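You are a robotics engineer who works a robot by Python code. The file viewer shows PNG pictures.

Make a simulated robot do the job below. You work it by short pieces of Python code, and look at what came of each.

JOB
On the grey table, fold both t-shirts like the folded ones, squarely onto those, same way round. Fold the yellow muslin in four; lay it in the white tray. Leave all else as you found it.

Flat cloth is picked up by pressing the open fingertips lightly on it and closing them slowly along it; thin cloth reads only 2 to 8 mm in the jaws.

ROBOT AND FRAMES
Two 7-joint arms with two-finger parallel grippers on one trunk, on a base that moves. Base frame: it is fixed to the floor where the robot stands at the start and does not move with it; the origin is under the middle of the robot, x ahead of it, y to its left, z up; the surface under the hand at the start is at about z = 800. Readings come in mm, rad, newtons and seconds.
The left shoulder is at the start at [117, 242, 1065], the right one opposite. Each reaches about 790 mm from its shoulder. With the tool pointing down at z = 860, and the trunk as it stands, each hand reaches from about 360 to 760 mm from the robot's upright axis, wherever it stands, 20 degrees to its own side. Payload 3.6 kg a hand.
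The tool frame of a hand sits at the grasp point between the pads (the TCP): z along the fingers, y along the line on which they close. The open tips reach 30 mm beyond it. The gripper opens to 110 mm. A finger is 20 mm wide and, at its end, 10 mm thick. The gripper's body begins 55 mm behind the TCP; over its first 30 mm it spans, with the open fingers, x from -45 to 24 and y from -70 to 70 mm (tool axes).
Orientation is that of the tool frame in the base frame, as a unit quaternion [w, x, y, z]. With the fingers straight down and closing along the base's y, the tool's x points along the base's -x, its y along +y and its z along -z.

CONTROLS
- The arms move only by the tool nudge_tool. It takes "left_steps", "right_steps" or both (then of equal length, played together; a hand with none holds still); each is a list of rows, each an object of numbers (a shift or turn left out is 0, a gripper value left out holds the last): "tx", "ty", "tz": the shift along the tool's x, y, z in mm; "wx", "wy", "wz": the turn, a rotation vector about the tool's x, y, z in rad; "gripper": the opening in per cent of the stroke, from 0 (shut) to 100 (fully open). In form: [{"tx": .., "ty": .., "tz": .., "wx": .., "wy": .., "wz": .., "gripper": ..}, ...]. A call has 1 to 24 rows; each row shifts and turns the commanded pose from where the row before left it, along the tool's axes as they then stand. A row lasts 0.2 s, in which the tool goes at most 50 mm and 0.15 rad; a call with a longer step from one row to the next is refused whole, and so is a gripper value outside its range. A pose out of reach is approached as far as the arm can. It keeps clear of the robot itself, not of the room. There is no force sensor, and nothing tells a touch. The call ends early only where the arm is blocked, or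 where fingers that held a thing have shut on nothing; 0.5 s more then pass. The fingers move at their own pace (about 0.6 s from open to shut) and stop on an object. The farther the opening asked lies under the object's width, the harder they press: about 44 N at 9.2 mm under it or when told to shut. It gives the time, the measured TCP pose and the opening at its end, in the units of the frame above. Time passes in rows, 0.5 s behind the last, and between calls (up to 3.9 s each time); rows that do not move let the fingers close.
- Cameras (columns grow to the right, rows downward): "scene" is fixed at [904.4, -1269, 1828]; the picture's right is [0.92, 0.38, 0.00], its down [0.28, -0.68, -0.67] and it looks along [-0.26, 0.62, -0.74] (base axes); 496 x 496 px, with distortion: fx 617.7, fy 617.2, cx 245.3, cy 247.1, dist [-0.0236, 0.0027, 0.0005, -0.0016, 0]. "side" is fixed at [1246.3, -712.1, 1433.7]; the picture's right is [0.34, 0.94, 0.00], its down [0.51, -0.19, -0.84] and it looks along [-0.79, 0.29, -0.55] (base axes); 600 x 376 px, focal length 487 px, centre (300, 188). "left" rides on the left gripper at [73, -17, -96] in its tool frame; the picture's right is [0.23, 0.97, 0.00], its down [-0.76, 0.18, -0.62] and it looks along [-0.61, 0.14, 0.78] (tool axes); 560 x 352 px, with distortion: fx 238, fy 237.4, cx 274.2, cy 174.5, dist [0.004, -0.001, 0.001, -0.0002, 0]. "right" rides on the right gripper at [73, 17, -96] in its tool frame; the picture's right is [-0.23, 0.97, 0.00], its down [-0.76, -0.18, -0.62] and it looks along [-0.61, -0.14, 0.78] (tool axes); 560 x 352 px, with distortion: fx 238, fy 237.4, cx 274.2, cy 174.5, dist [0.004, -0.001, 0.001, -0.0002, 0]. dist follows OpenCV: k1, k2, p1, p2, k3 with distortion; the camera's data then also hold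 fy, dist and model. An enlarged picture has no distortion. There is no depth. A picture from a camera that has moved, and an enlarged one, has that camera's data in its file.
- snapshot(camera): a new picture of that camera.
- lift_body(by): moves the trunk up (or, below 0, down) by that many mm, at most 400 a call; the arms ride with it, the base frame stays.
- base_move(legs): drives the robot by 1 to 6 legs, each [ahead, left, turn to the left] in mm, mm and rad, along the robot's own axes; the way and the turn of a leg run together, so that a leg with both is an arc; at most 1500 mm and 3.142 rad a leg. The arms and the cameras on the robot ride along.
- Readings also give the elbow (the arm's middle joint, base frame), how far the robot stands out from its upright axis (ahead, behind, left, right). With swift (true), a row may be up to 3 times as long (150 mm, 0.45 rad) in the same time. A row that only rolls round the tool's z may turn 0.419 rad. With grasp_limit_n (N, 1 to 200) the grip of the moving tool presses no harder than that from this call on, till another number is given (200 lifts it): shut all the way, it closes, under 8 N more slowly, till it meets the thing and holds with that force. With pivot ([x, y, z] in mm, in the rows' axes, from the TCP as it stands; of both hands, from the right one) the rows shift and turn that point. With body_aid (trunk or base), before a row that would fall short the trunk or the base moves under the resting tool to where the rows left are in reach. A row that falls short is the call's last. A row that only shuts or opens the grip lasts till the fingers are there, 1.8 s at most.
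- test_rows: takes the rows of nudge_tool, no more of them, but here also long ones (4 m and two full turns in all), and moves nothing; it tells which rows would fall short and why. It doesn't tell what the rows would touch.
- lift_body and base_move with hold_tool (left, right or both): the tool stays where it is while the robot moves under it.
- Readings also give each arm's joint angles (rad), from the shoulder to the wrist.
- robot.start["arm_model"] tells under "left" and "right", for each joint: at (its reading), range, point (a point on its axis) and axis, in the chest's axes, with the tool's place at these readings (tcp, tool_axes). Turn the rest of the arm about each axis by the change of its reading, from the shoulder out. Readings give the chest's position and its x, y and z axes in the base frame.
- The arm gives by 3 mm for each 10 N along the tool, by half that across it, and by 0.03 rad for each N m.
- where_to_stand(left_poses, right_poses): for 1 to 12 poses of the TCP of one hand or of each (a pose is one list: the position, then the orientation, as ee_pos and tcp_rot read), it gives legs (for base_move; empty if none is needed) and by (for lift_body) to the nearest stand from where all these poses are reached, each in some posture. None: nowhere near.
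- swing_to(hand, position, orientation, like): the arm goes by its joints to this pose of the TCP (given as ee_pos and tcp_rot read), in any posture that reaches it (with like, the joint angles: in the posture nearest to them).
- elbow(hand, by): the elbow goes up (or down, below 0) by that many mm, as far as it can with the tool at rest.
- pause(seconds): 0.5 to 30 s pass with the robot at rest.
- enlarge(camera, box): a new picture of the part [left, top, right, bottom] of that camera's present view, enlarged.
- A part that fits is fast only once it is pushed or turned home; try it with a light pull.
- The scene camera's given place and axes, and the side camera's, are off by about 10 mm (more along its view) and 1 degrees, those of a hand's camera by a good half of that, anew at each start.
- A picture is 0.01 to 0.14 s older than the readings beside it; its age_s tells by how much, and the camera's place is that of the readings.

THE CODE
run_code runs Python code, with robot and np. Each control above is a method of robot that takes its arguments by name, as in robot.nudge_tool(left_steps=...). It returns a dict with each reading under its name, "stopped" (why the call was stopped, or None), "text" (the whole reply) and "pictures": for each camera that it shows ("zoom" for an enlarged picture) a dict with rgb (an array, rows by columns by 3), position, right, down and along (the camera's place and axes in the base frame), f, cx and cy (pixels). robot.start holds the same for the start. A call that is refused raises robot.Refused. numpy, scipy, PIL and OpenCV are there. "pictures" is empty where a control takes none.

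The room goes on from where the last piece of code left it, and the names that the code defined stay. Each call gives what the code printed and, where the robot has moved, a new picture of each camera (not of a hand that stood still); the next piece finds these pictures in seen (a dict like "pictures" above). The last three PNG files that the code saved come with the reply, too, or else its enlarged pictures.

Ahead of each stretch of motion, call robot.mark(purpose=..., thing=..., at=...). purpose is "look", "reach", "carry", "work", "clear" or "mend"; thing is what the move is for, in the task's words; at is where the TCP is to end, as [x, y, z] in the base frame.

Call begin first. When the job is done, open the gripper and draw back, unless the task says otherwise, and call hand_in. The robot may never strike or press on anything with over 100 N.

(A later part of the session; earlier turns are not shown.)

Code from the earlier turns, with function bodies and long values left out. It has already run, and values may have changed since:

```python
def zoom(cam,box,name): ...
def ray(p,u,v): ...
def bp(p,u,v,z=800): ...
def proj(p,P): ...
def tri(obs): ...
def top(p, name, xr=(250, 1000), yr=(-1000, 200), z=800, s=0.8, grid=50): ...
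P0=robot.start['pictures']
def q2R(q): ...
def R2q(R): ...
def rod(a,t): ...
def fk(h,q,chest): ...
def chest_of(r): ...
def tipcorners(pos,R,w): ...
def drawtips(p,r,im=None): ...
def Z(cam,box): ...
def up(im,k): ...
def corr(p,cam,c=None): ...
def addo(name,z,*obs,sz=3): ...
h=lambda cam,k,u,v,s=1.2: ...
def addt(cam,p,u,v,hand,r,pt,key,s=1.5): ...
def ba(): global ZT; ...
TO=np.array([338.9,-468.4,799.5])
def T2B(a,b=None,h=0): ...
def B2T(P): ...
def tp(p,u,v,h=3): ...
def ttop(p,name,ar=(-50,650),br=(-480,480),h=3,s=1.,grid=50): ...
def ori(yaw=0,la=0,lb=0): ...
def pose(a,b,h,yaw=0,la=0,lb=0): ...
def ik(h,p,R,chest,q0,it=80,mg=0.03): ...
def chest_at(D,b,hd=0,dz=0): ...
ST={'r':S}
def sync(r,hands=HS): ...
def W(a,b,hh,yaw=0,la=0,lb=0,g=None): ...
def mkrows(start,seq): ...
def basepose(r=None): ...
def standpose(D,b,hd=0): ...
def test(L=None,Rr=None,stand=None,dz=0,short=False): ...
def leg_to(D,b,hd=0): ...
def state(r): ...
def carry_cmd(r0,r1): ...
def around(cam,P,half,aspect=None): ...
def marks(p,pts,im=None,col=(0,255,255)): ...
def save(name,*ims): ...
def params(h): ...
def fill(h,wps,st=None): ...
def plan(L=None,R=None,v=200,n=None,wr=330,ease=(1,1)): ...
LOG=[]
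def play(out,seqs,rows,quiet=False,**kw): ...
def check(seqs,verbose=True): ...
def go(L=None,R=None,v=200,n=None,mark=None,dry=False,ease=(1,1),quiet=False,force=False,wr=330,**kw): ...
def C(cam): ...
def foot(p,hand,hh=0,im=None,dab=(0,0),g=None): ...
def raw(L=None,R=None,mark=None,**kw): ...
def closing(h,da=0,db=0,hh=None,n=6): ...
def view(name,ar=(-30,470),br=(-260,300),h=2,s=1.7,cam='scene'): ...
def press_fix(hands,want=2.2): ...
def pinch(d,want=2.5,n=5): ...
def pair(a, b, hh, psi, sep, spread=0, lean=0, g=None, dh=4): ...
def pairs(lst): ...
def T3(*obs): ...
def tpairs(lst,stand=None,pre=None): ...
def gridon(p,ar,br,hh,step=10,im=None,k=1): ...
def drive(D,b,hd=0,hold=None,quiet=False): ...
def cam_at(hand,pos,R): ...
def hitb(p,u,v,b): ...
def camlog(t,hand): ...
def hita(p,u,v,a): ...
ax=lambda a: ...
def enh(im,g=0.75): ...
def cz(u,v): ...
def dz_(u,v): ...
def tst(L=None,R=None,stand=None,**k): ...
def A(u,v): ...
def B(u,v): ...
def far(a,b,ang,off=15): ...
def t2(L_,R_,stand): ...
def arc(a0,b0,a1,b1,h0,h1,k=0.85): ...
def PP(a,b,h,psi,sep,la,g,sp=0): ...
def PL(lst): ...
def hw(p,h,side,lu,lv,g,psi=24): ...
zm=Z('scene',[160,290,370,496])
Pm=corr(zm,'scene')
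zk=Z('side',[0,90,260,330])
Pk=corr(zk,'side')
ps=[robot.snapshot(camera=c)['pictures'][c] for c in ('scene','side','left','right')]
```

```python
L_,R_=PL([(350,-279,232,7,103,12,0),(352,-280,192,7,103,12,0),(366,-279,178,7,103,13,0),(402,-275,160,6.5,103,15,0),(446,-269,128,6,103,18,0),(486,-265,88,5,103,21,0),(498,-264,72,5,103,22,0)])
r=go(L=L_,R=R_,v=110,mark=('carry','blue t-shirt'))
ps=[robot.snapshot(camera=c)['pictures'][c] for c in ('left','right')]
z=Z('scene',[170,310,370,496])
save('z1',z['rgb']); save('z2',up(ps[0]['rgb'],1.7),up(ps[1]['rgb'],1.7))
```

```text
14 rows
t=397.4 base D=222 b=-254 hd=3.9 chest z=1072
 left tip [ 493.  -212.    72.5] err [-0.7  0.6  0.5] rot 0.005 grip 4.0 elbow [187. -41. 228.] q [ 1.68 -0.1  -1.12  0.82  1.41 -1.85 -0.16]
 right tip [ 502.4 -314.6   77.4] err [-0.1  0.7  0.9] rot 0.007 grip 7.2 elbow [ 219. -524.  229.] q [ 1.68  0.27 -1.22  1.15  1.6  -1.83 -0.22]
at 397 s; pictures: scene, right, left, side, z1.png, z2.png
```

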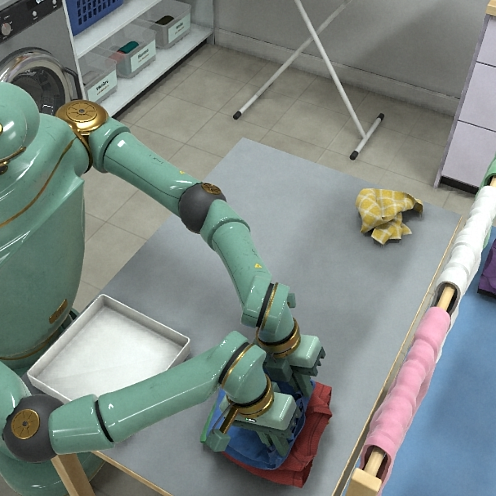

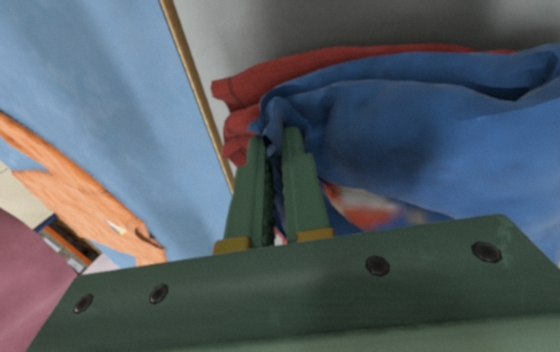

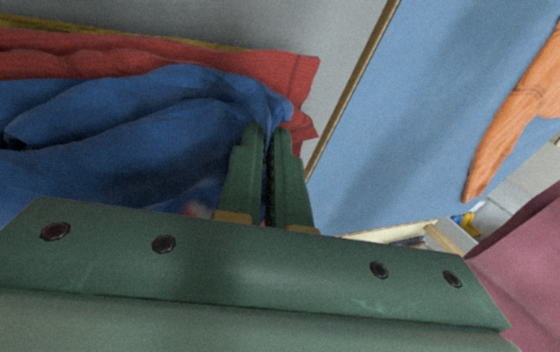

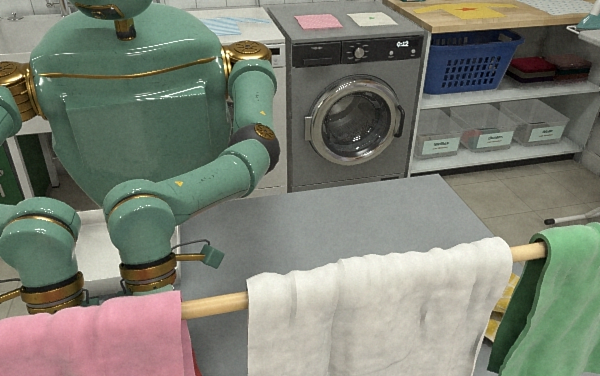

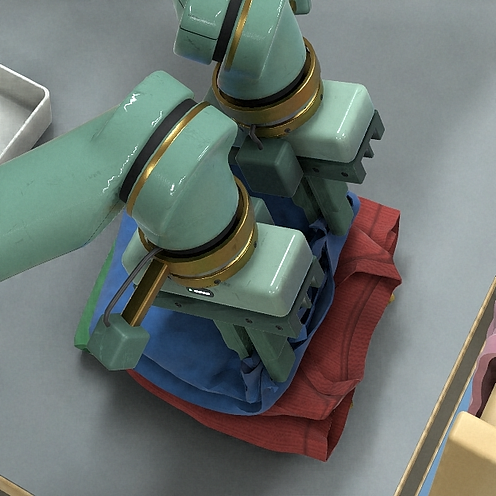

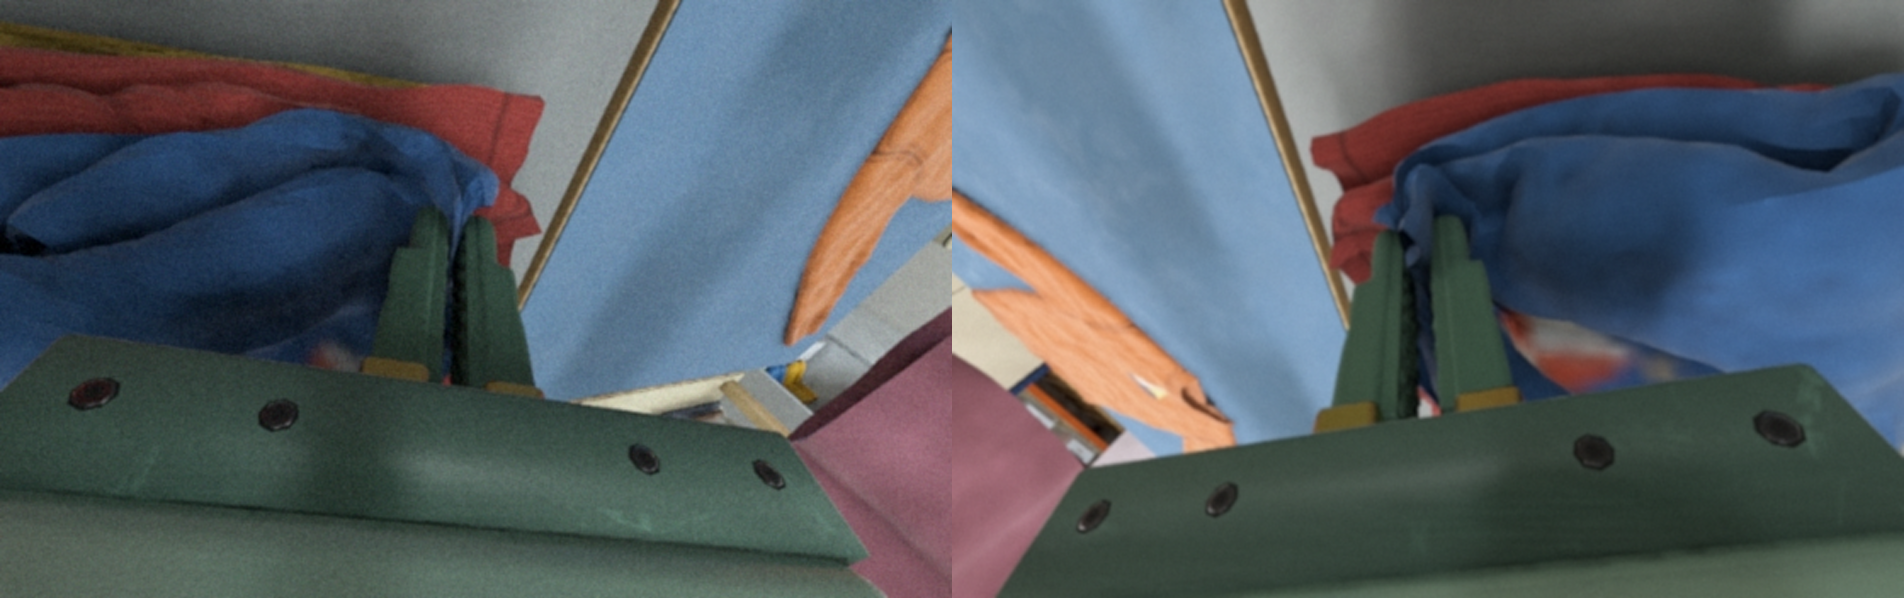

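```python
z=corr(Z('scene',[190,360,330,496]),'scene')
im=up(z['rgb'],2)
save('z1',im)
im2=gridon(z,(330,560),(-380,-160),65,step=10,k=2); save('z2',im2)
for nm,(u,v) in dict(g=(76,345),r=(125,375)).items(): pass
```

```text
at 397 s; pictures: z1.png, z2.png
```

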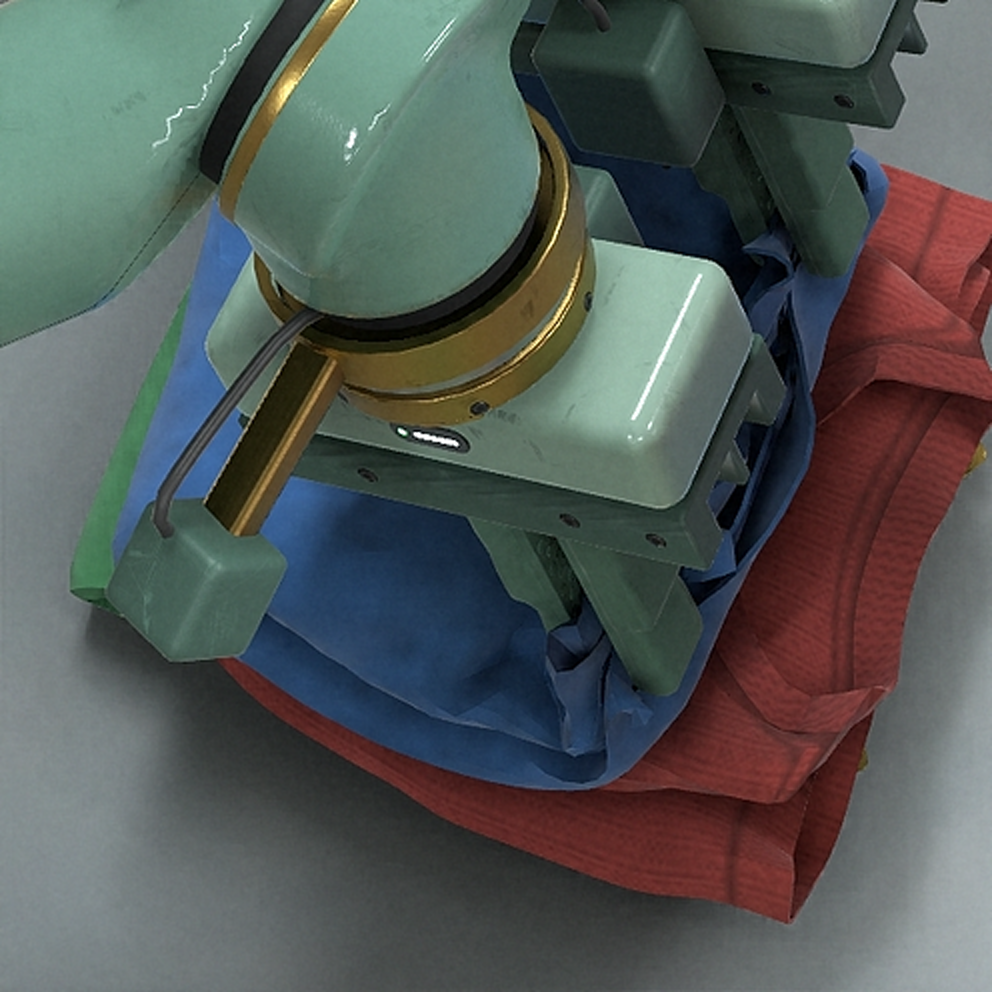

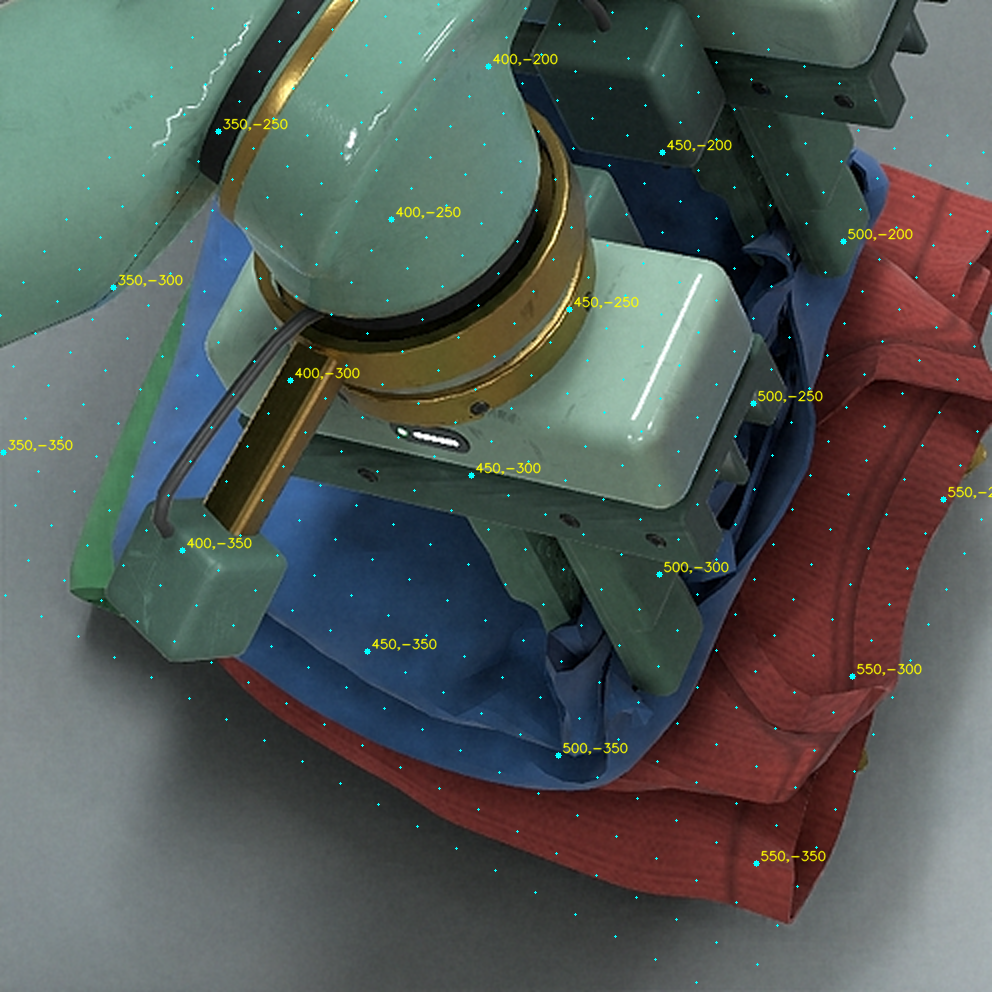

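```python
pl,pr=[corr(p,c) for p,c in zip(ps,('left','right'))]
k=1.7
print('left cam')
for nm,u,v,hs in [('red tip',542,97,(25,)),('red edge',300,78,(30,)),('red edge',100,55,(30,40)),('red upper',200,88,(45,)),('must',100,40,(10,)),('blue',320,110,(55,65)),('blue',200,132,(60,70)),('blue',50,135,(60,70)),('blue',490,175,(65,75))]:
    print(nm,[tp(pl,u/k,v/k,h) for h in hs])
print('right cam')
for nm,u,v,hs in [('red tip',1312,137,(25,)),('red edge',1500,90,(30,)),('red edge',1700,76,(30,40)),('blue',1500,122,(55,65)),('blue',1700,90,(60,70)),('blue',1880,76,(60,70)),('blue',1400,160,(65,75))]:
    print(nm,[tp(pr,(u-952)/k,v/k,h) for h in hs])
```

```text
left cam
red tip [array([ 541.6, -170.9,   25. ])]
red edge [array([ 447.1, -184.5,   30. ])]
red edge [array([ 397.5, -190.5,   30. ]), array([ 399.7, -187.7,   40. ])]
red upper [array([ 420.9, -189.3,   45. ])]
must [array([ 393.8, -191.8,   10. ])]
blue [array([ 450.1, -185.7,   55. ]), array([ 448.6, -182.7,   65. ])]
blue [array([ 421.3, -195.6,   60. ]), array([ 422.1, -191.7,   70. ])]
blue [array([ 392.3, -201.8,   60. ]), array([ 395.4, -197.4,   70. ])]
blue [array([ 505. , -192.6,   65. ]), array([ 498.6, -188.8,   75. ])]
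right cam
red tip [array([ 577.9, -331.9,   25. ])]
red edge [array([ 488.1, -349.4,   30. ])]
red edge [array([ 428.9, -350.5,   30. ]), array([ 430.4, -353. ,   40. ])]
blue [array([ 482.5, -346.9,   55. ]), array([ 480.2, -350.2,   65. ])]
blue [array([ 432.8, -355. ,   60. ]), array([ 434.4, -357.8,   70. ])]
blue [array([ 400.9, -356.3,   60. ]), array([ 405.1, -359. ,   70. ])]
blue [array([ 513.7, -338.6,   65. ]), array([ 508.5, -342.9,   75. ])]
at 397 s; pictures: none, as the robot has not moved
```

```python
r=go(L=[(504,-211,59,-87,20,1.5,0)],R=[(505,-314,63,93,20,1.5,0)],v=60,mark=('carry','blue t-shirt'),quiet=True)
Ls=[(504+d,-211+d*.05,59+e,-87,20,1.5,g) for d,e,g in ((3,0,12),(8,1,22),(14,3,32),(19,6,38))]
Rs=[(505+d,-314+d*.05,63+e,93,20,1.5,g) for d,e,g in ((3,0,12),(8,1,22),(14,3,32),(19,6,38))]
r=raw(L=Ls,R=Rs,mark=('clear','blue t-shirt'))
ps=[robot.snapshot(camera=c)['pictures'][c] for c in ('left','right')]
z=Z('scene',[190,350,340,496])
save('z1',up(z['rgb'],2)); save('z2',up(ps[0]['rgb'],1.7),up(ps[1]['rgb'],1.7))
```

```text
4 rows
t=399.8 base D=222 b=-254 hd=3.9 chest z=1070
 left tip [ 518.7 -209.5   62.8] err [-4.3  0.4 -2.2] rot 0.004 grip 38.0 elbow [ 171. -116.  271.] q [ 1.8  -0.36 -0.97  0.17  1.25 -1.58 -0.6 ]
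 right tip [ 523.5 -312.1   69.1] err [-0.4  0.9  0.1] rot 0.005 grip 38.0 elbow [ 222. -494.  233.] q [ 1.7   0.18 -1.2   0.93  1.59 -1.79 -0.32]
at 400 s; pictures: scene, right, left, side, z1.png, z2.png
```

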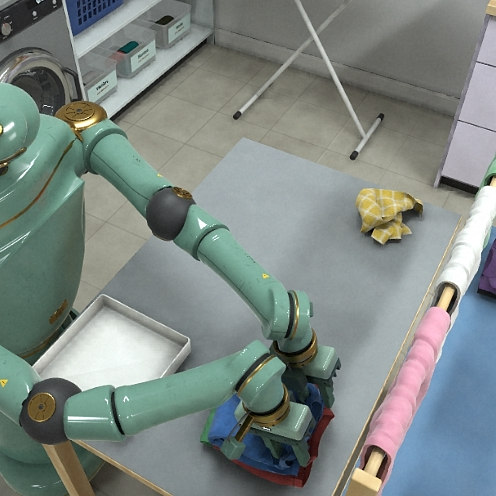

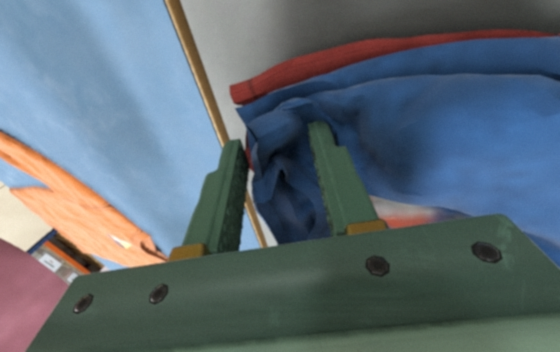

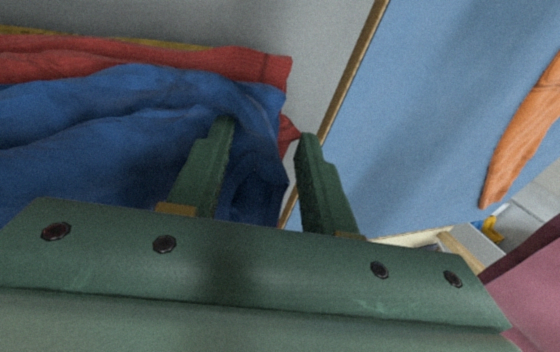

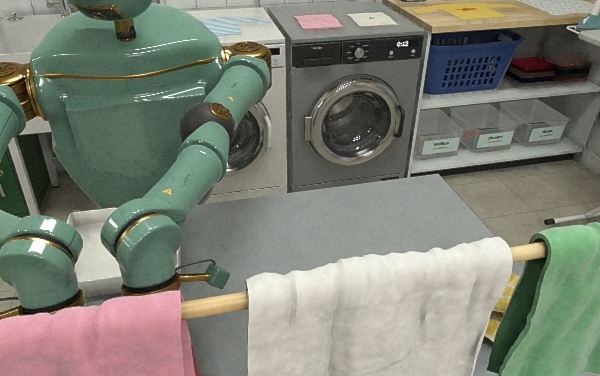

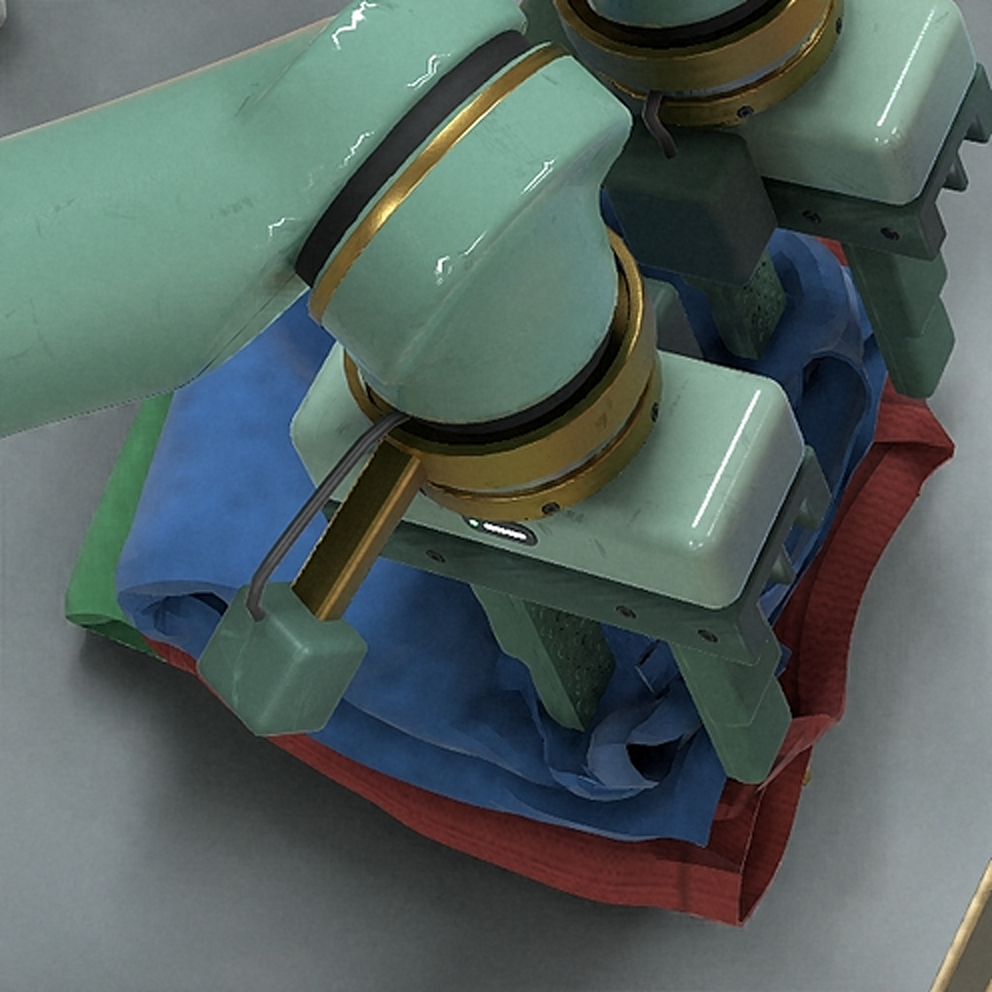

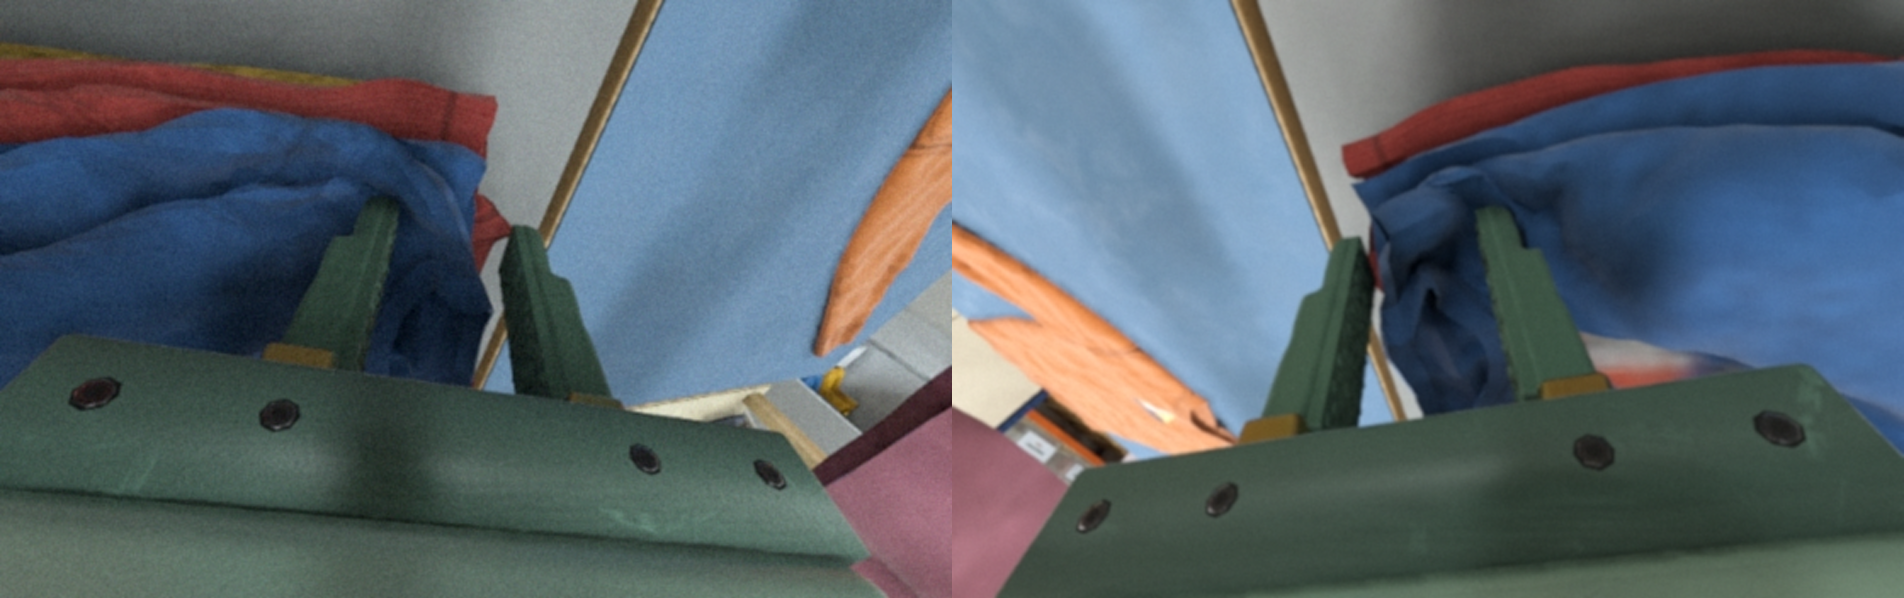

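```python
r=go(L=[(521,-209,100,-87,20,1.5,38),(490,-190,160,-87,20,1.5,38),(440,-130,200,-87,20,1.5,38)],R=[(524,-312,104,93,20,1.5,38),(480,-316,170,93,18,1.5,38),(385,-325,215,93,14,1.5,38)],v=170,mark=('clear','blue t-shirt'))
ps=[robot.snapshot(camera=c)['pictures'][c] for c in ('left','right')]
z=Z('scene',[190,340,346,496])
save('z1',up(z['rgb'],2)); save('z2',up(ps[0]['rgb'],1.7),up(ps[1]['rgb'],1.7))
```

```text
9 rows
t=402.8 base D=222 b=-254 hd=3.9 chest z=1071
 left tip [ 435.6 -129.   198.5] err [-4.6  1.  -1.6] rot 0.005 grip 38.0 elbow [186.  52. 268.] q [ 1.8   0.19 -1.    1.28  1.94 -2.41  0.21]
 right tip [ 384.4 -325.2  215.1] err [-0.6 -0.3  0.1] rot 0.002 grip 38.0 elbow [ 206. -572.  326.] q [ 2.02  0.43 -1.29  1.52  2.31 -2.26  0.33]
at 403 s; pictures: scene, right, left, side, z1.png, z2.png
```

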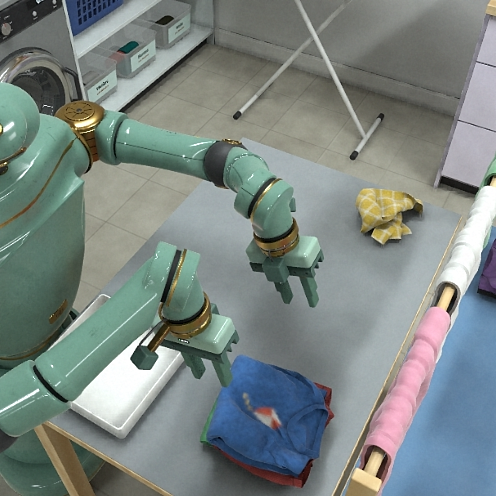

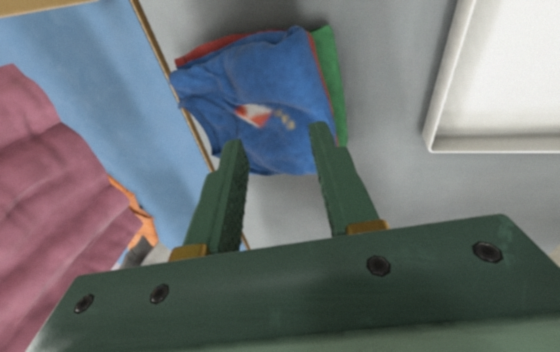

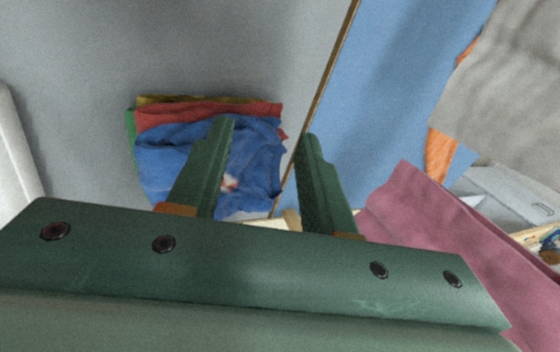

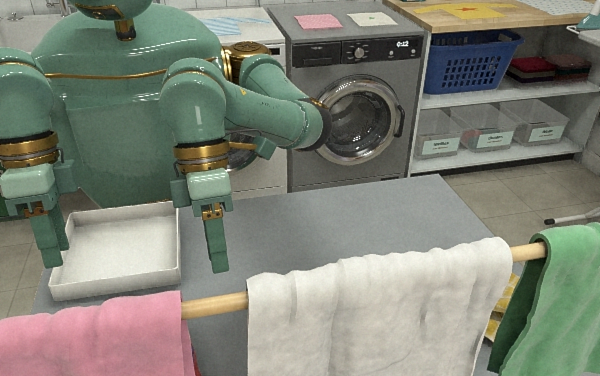

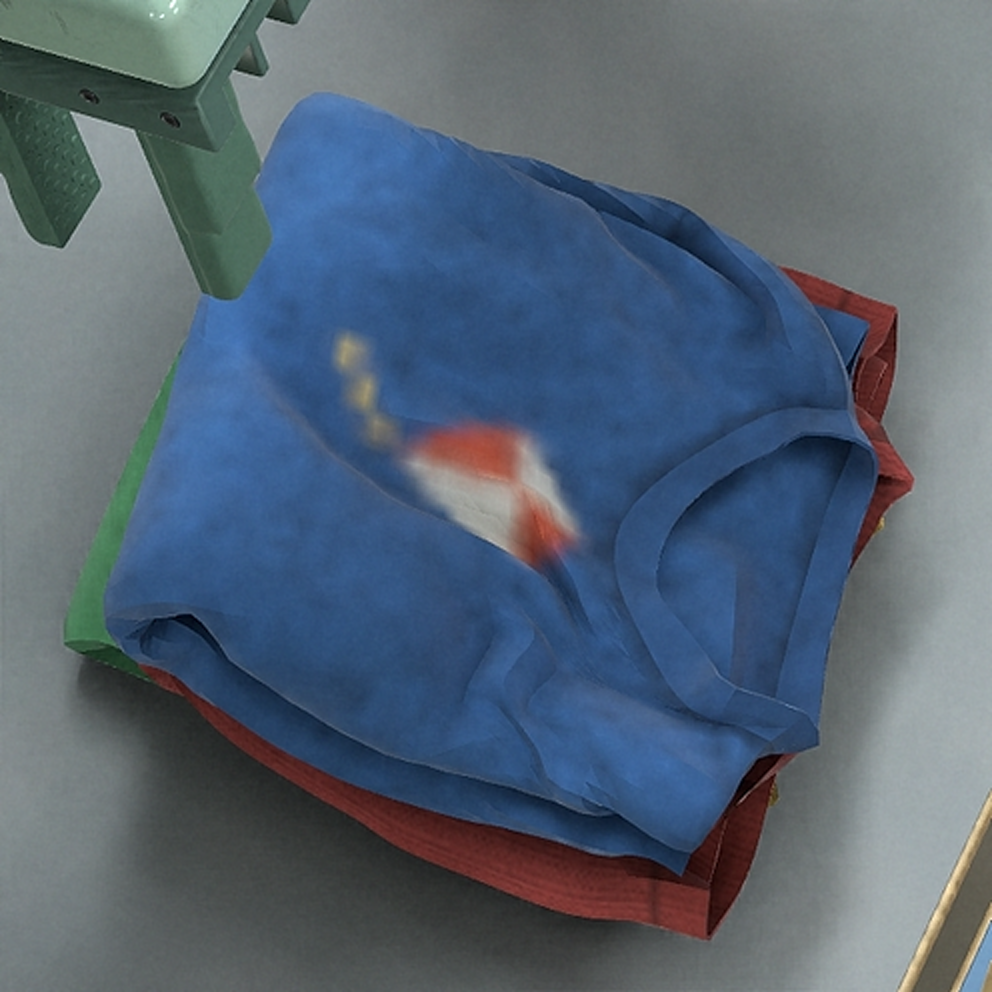

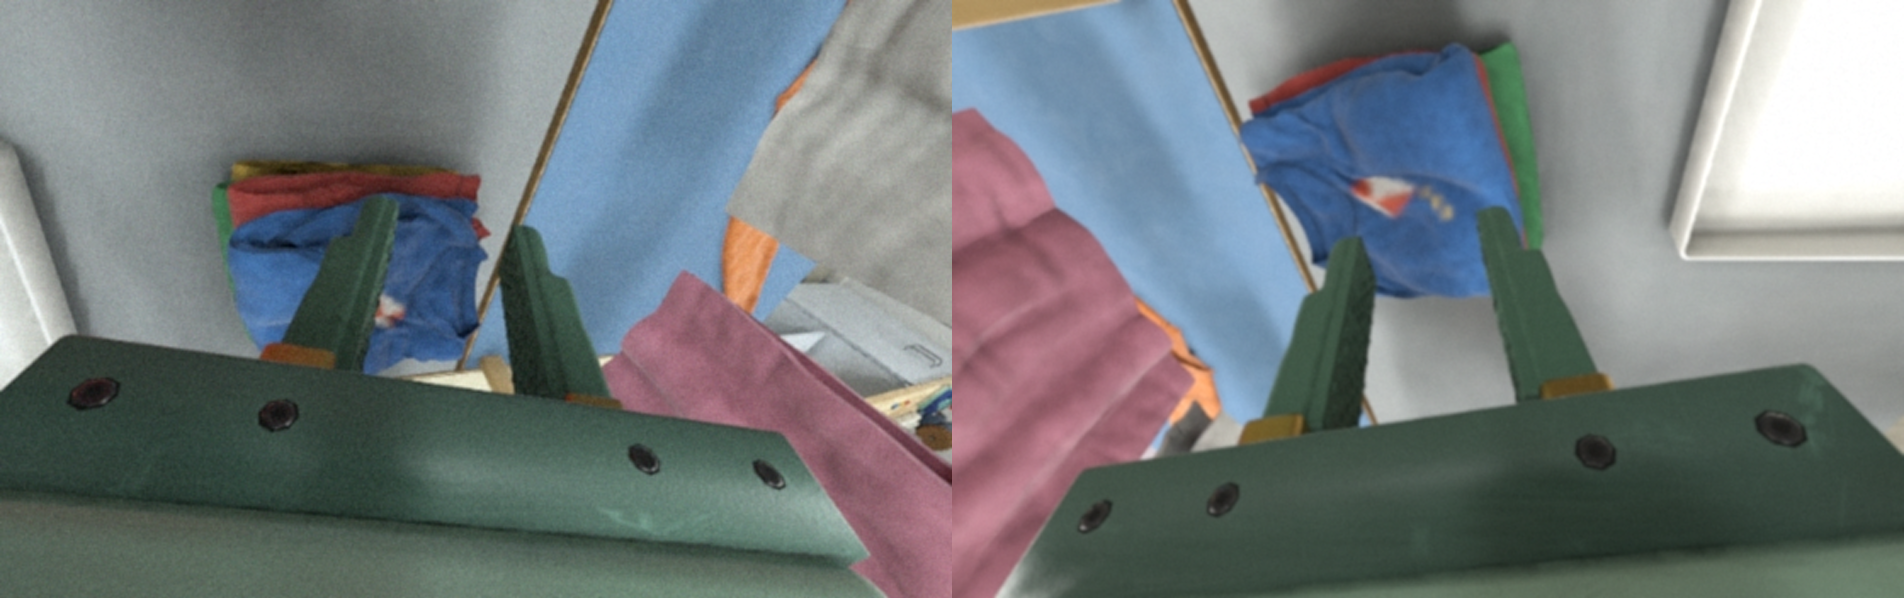

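```python
zs=corr(z,'scene')
zr=corr(Z('right',[150,5,370,190]),'right'); zl=corr(Z('left',[100,70,320,240]),'left')
print(zr['rgb'].shape,zl['rgb'].shape)
save('z1',up(zr['rgb'],2)); save('z2',up(enh(zl['rgb'],.7),2))
a=ttop(zs,None,(310,600),(-400,-140),65,2.6); b=ttop(zr,None,(310,600),(-400,-140),65,2.6)
save('z3',a,b)
```

```text
(350, 560, 3) (350, 560, 3)
at 403 s; pictures: z1.png, z2.png, z3.png
```

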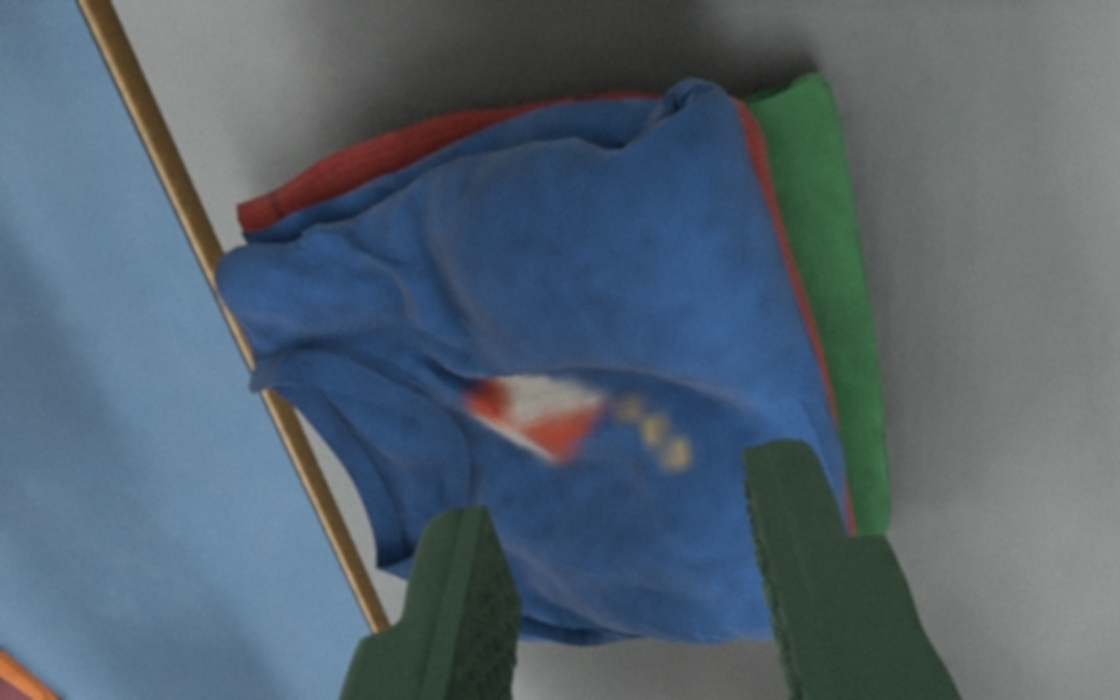

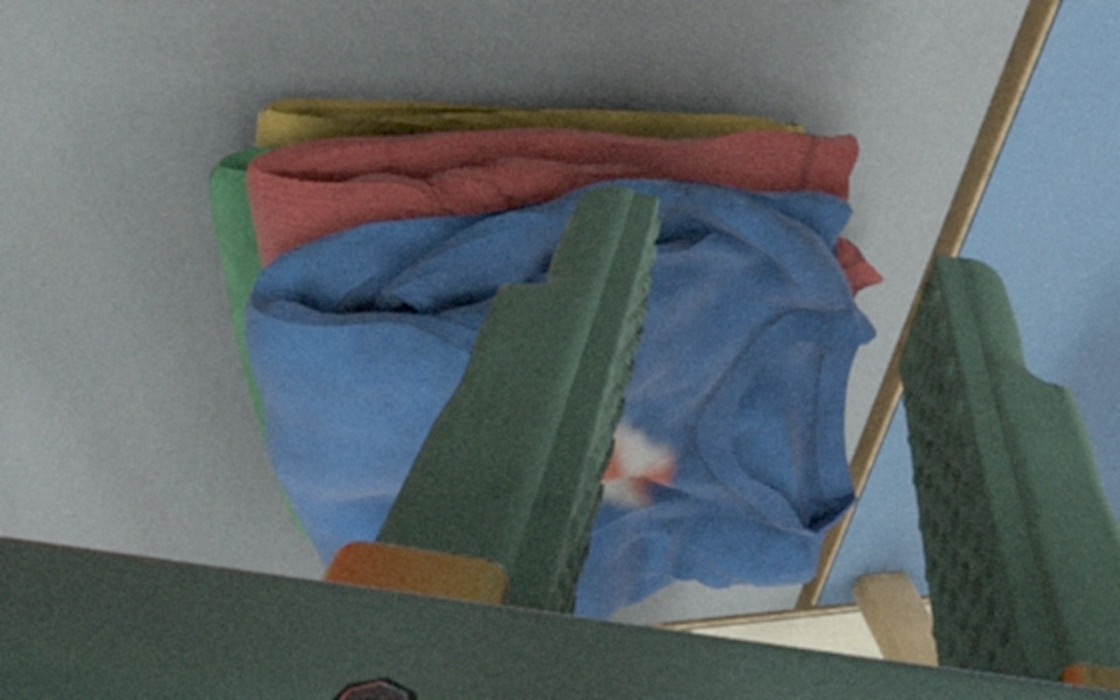

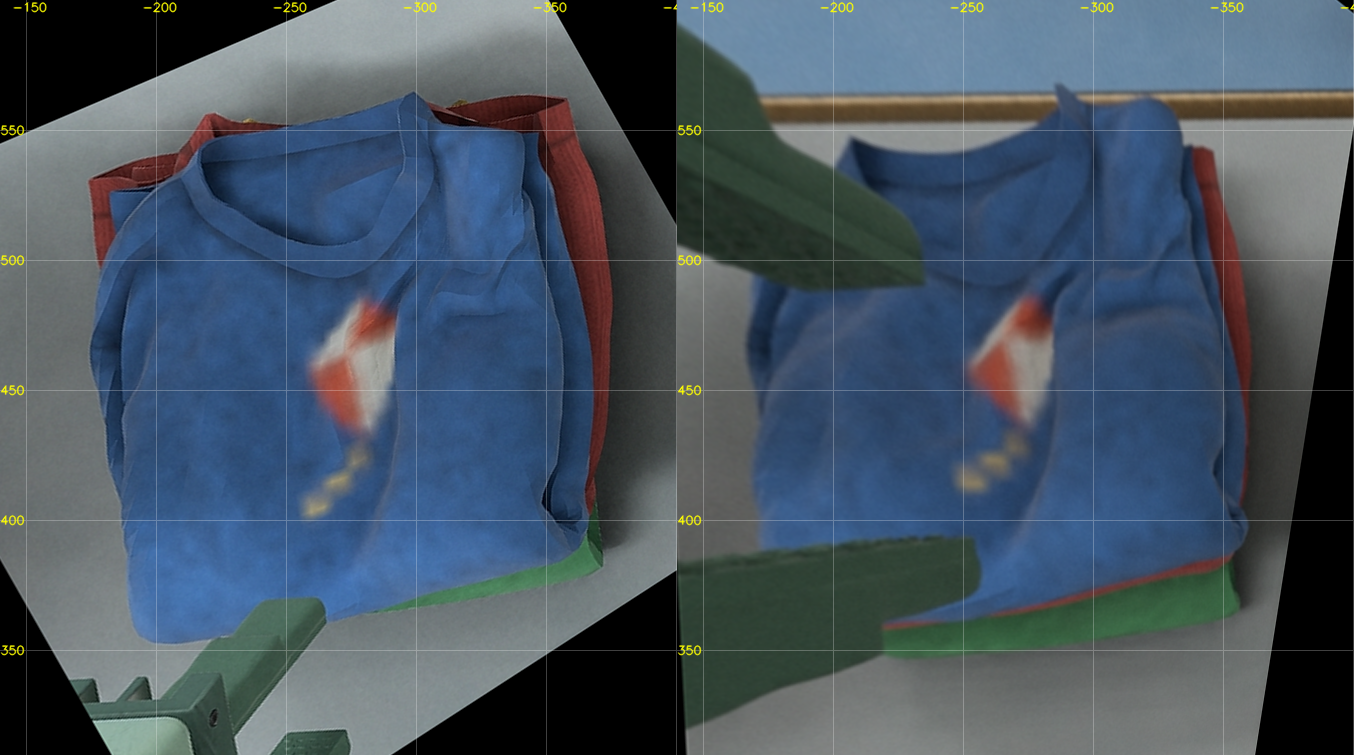

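```python
zm=corr(Z('scene',[345,170,435,260]),'scene')
save('z1',up(zm['rgb'],2))
im=gridon(zm,(340,560),(230,460),3,step=10,k=2); save('z2',im)
zsd=corr(Z('side',[470,240,560,376]),'side'); save('z3',up(zsd['rgb'],2))
print(robot.start['text'][:1500])
```

```text
clock: 0.0
left_ee_pos: [411.3, 17.3, 1000.5]
left_tcp_rot: [-0.003, -0.002, 1.0, 0.003]
left_gripper_width: 110.0
left_joint angles: [2.409, 0.284, -1.733, 1.922, 2.604, -1.693, 2.066]
left_elbow: [379.9, 301.8, 1224.9]
right_ee_pos: [414.8, -387.9, 1014.2]
right_tcp_rot: [0.001, -0.001, 1.0, -0.002]
right_gripper_width: 110.0
right_joint angles: [2.773, 1.365, -2.112, 2.063, 2.728, -2.286, 1.518]
right_elbow: [182.1, -541.8, 1125.9]
trunk travel left (down, up): [-183.0, 580.0]
robot x, y, heading: [-3.9, 3.5, -0.001]
stands out: [470.0, 270.0, 360.0, 610.0]
chest position: [98.5, -0.2, 1069.6]
chest axes: [[0.9623, 0.0, -0.2722], [0.0, 1.0, 0.0002], [0.2722, -0.0002, 0.9623]]
at 403 s; pictures: z1.png, z2.png, z3.png
```

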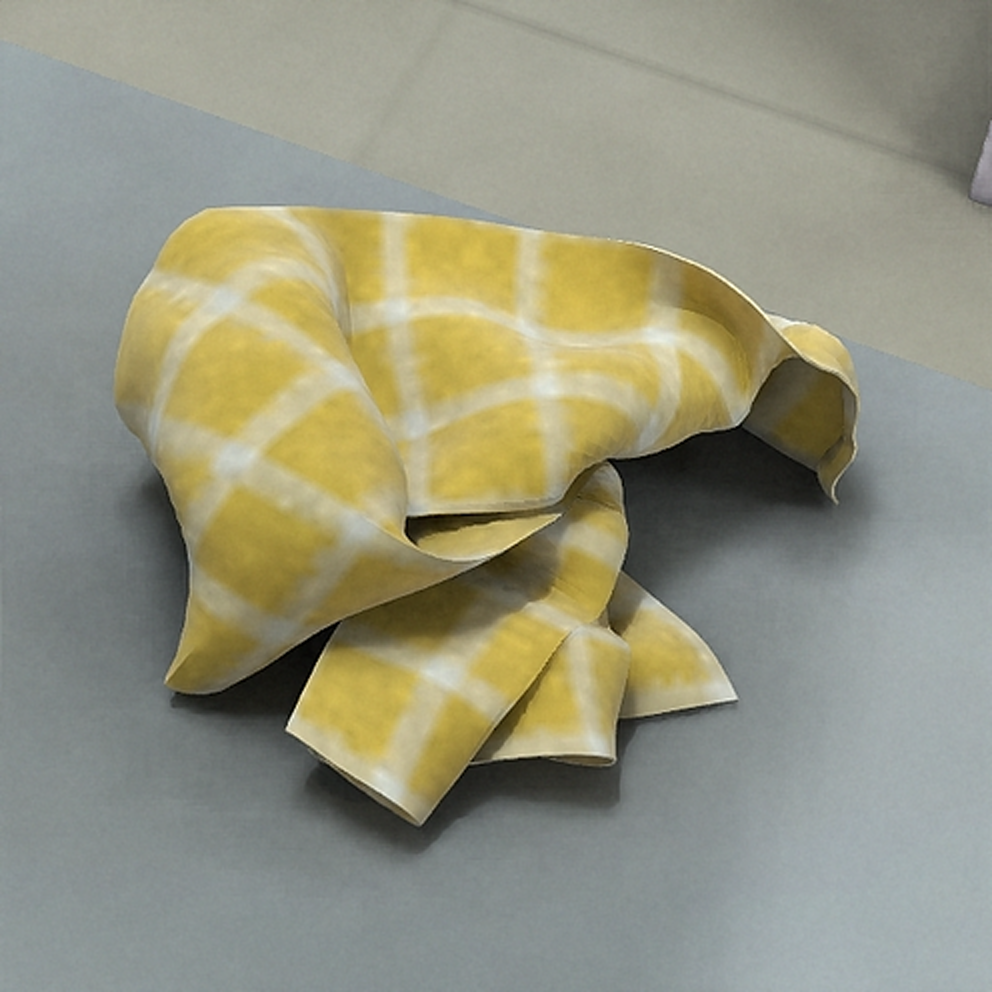

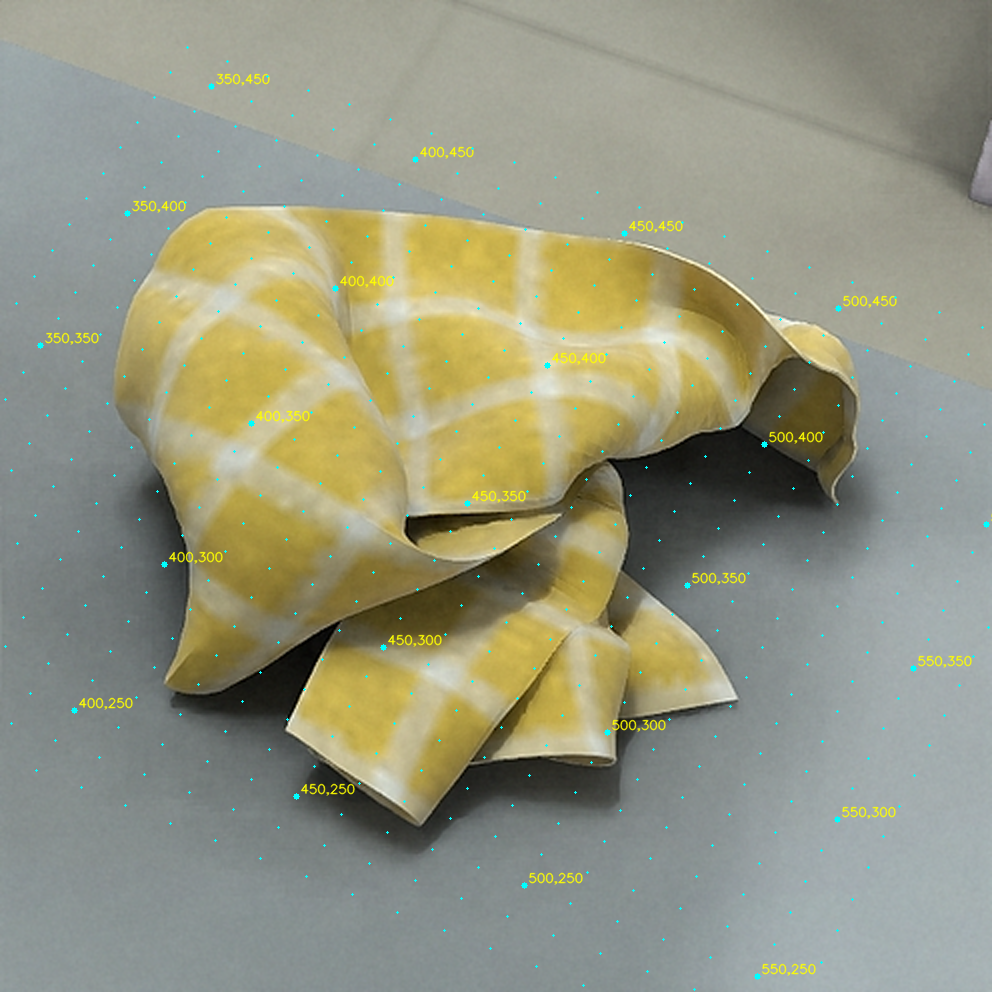

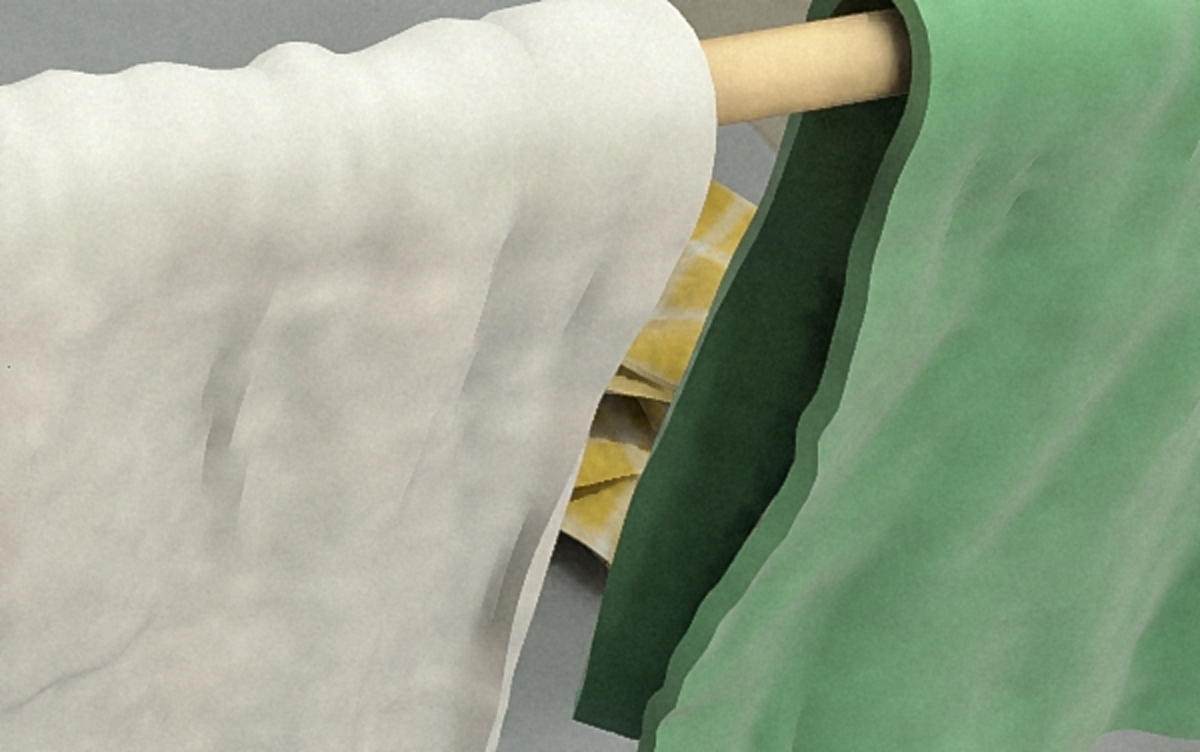

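```python
sc=corr(robot.snapshot(camera='scene')['pictures']['scene'],'scene')
print('scene cam',B2T(sc['position']).round(0),'side',B2T(corr(P0['side'],'side')['position']).round(0),TO)
for uv in [(237,115),(355,155),(382,115),(440,185)]: print(uv,tp(sc,*uv,-TO[2]))
bs=np.array([B2T(basepose(r)[0])[:2] for r in LOG]); print(bs.min(0),bs.max(0))
print(ST['r']['stands out'])
for nm,(u,v),hs in [('C1',(737,700),(1,5)),('C2',(835,500),(1,10,20)),('A',(168,685),(1,10)),('tip',(560,515),(40,60,80))]:
    print(nm,[tp(zm,u/2,v/2,h) for h in hs])
```

```text
scene cam [ 661. -729. 1033.] side [ 932. -130.  642.] [ 338.9 -468.4  799.5]
(237, 115) [-623.5 1492.6 -799.5]
(355, 155) [  10.1 1496.5 -799.5]
(382, 115) [   6.2 1859.3 -799.5]
(440, 185) [ 420.6 1492.5 -799.5]
[-318.07993872 -254.46545589] [-212.54256022  152.63175484]
[690.0, 300.0, 360.0, 420.0]
C1 [array([520.3, 324.5,   1. ]), array([520.9, 320.4,   5. ])]
C2 [array([518.9, 393. ,   1. ]), array([520.1, 383.2,  10. ]), array([521.5, 372.3,  20. ])]
A [array([414. , 268.6,   1. ]), array([416.2, 259.9,  10. ])]
tip [array([475.8, 317.6,  40. ]), array([479.5, 296.5,  60. ]), array([483.2, 275.4,  80. ])]
at 403 s; pictures: none, as the robot has not moved
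```

```python
robot.mark(purpose='reach',thing='yellow muslin',at=[float(x) for x in T2B(np.array([440,350,228.]))])
r=drive(222,270,0)
print(params('left').round(1),params('right').round(1))
zl=corr(Z('left',[130,20,400,190]),'left'); zr=corr(Z('right',[100,100,340,250]),'right')
save('z1',up(enh(zl['rgb'],.8),2)); save('z2',up(enh(zr['rgb'],.8),2))
```

```text
t=406.1 base D=222 b=278 hd=-0.2 chest z=1071
 left tip [444.3 357.6 197.6] err [0. 0. 0.] rot 0.000 grip 38.0 elbow [209. 557. 268.] q [ 1.8   0.19 -1.    1.28  1.94 -2.41  0.21]
 right tip [380.3 166.  214.5] err [0. 0. 0.] rot 0.000 grip 38.0 elbow [185. -66. 326.] q [ 2.02  0.43 -1.3   1.51  2.31 -2.27  0.33]
[ 4.443e+02  3.576e+02  1.976e+02 -9.100e+01  2.020e+01  2.000e-01
  3.800e+01] [380.3 166.  214.5  89.1  14.    0.6  38. ]
at 406 s; pictures: scene, right, left, side, z1.png, z2.png
```

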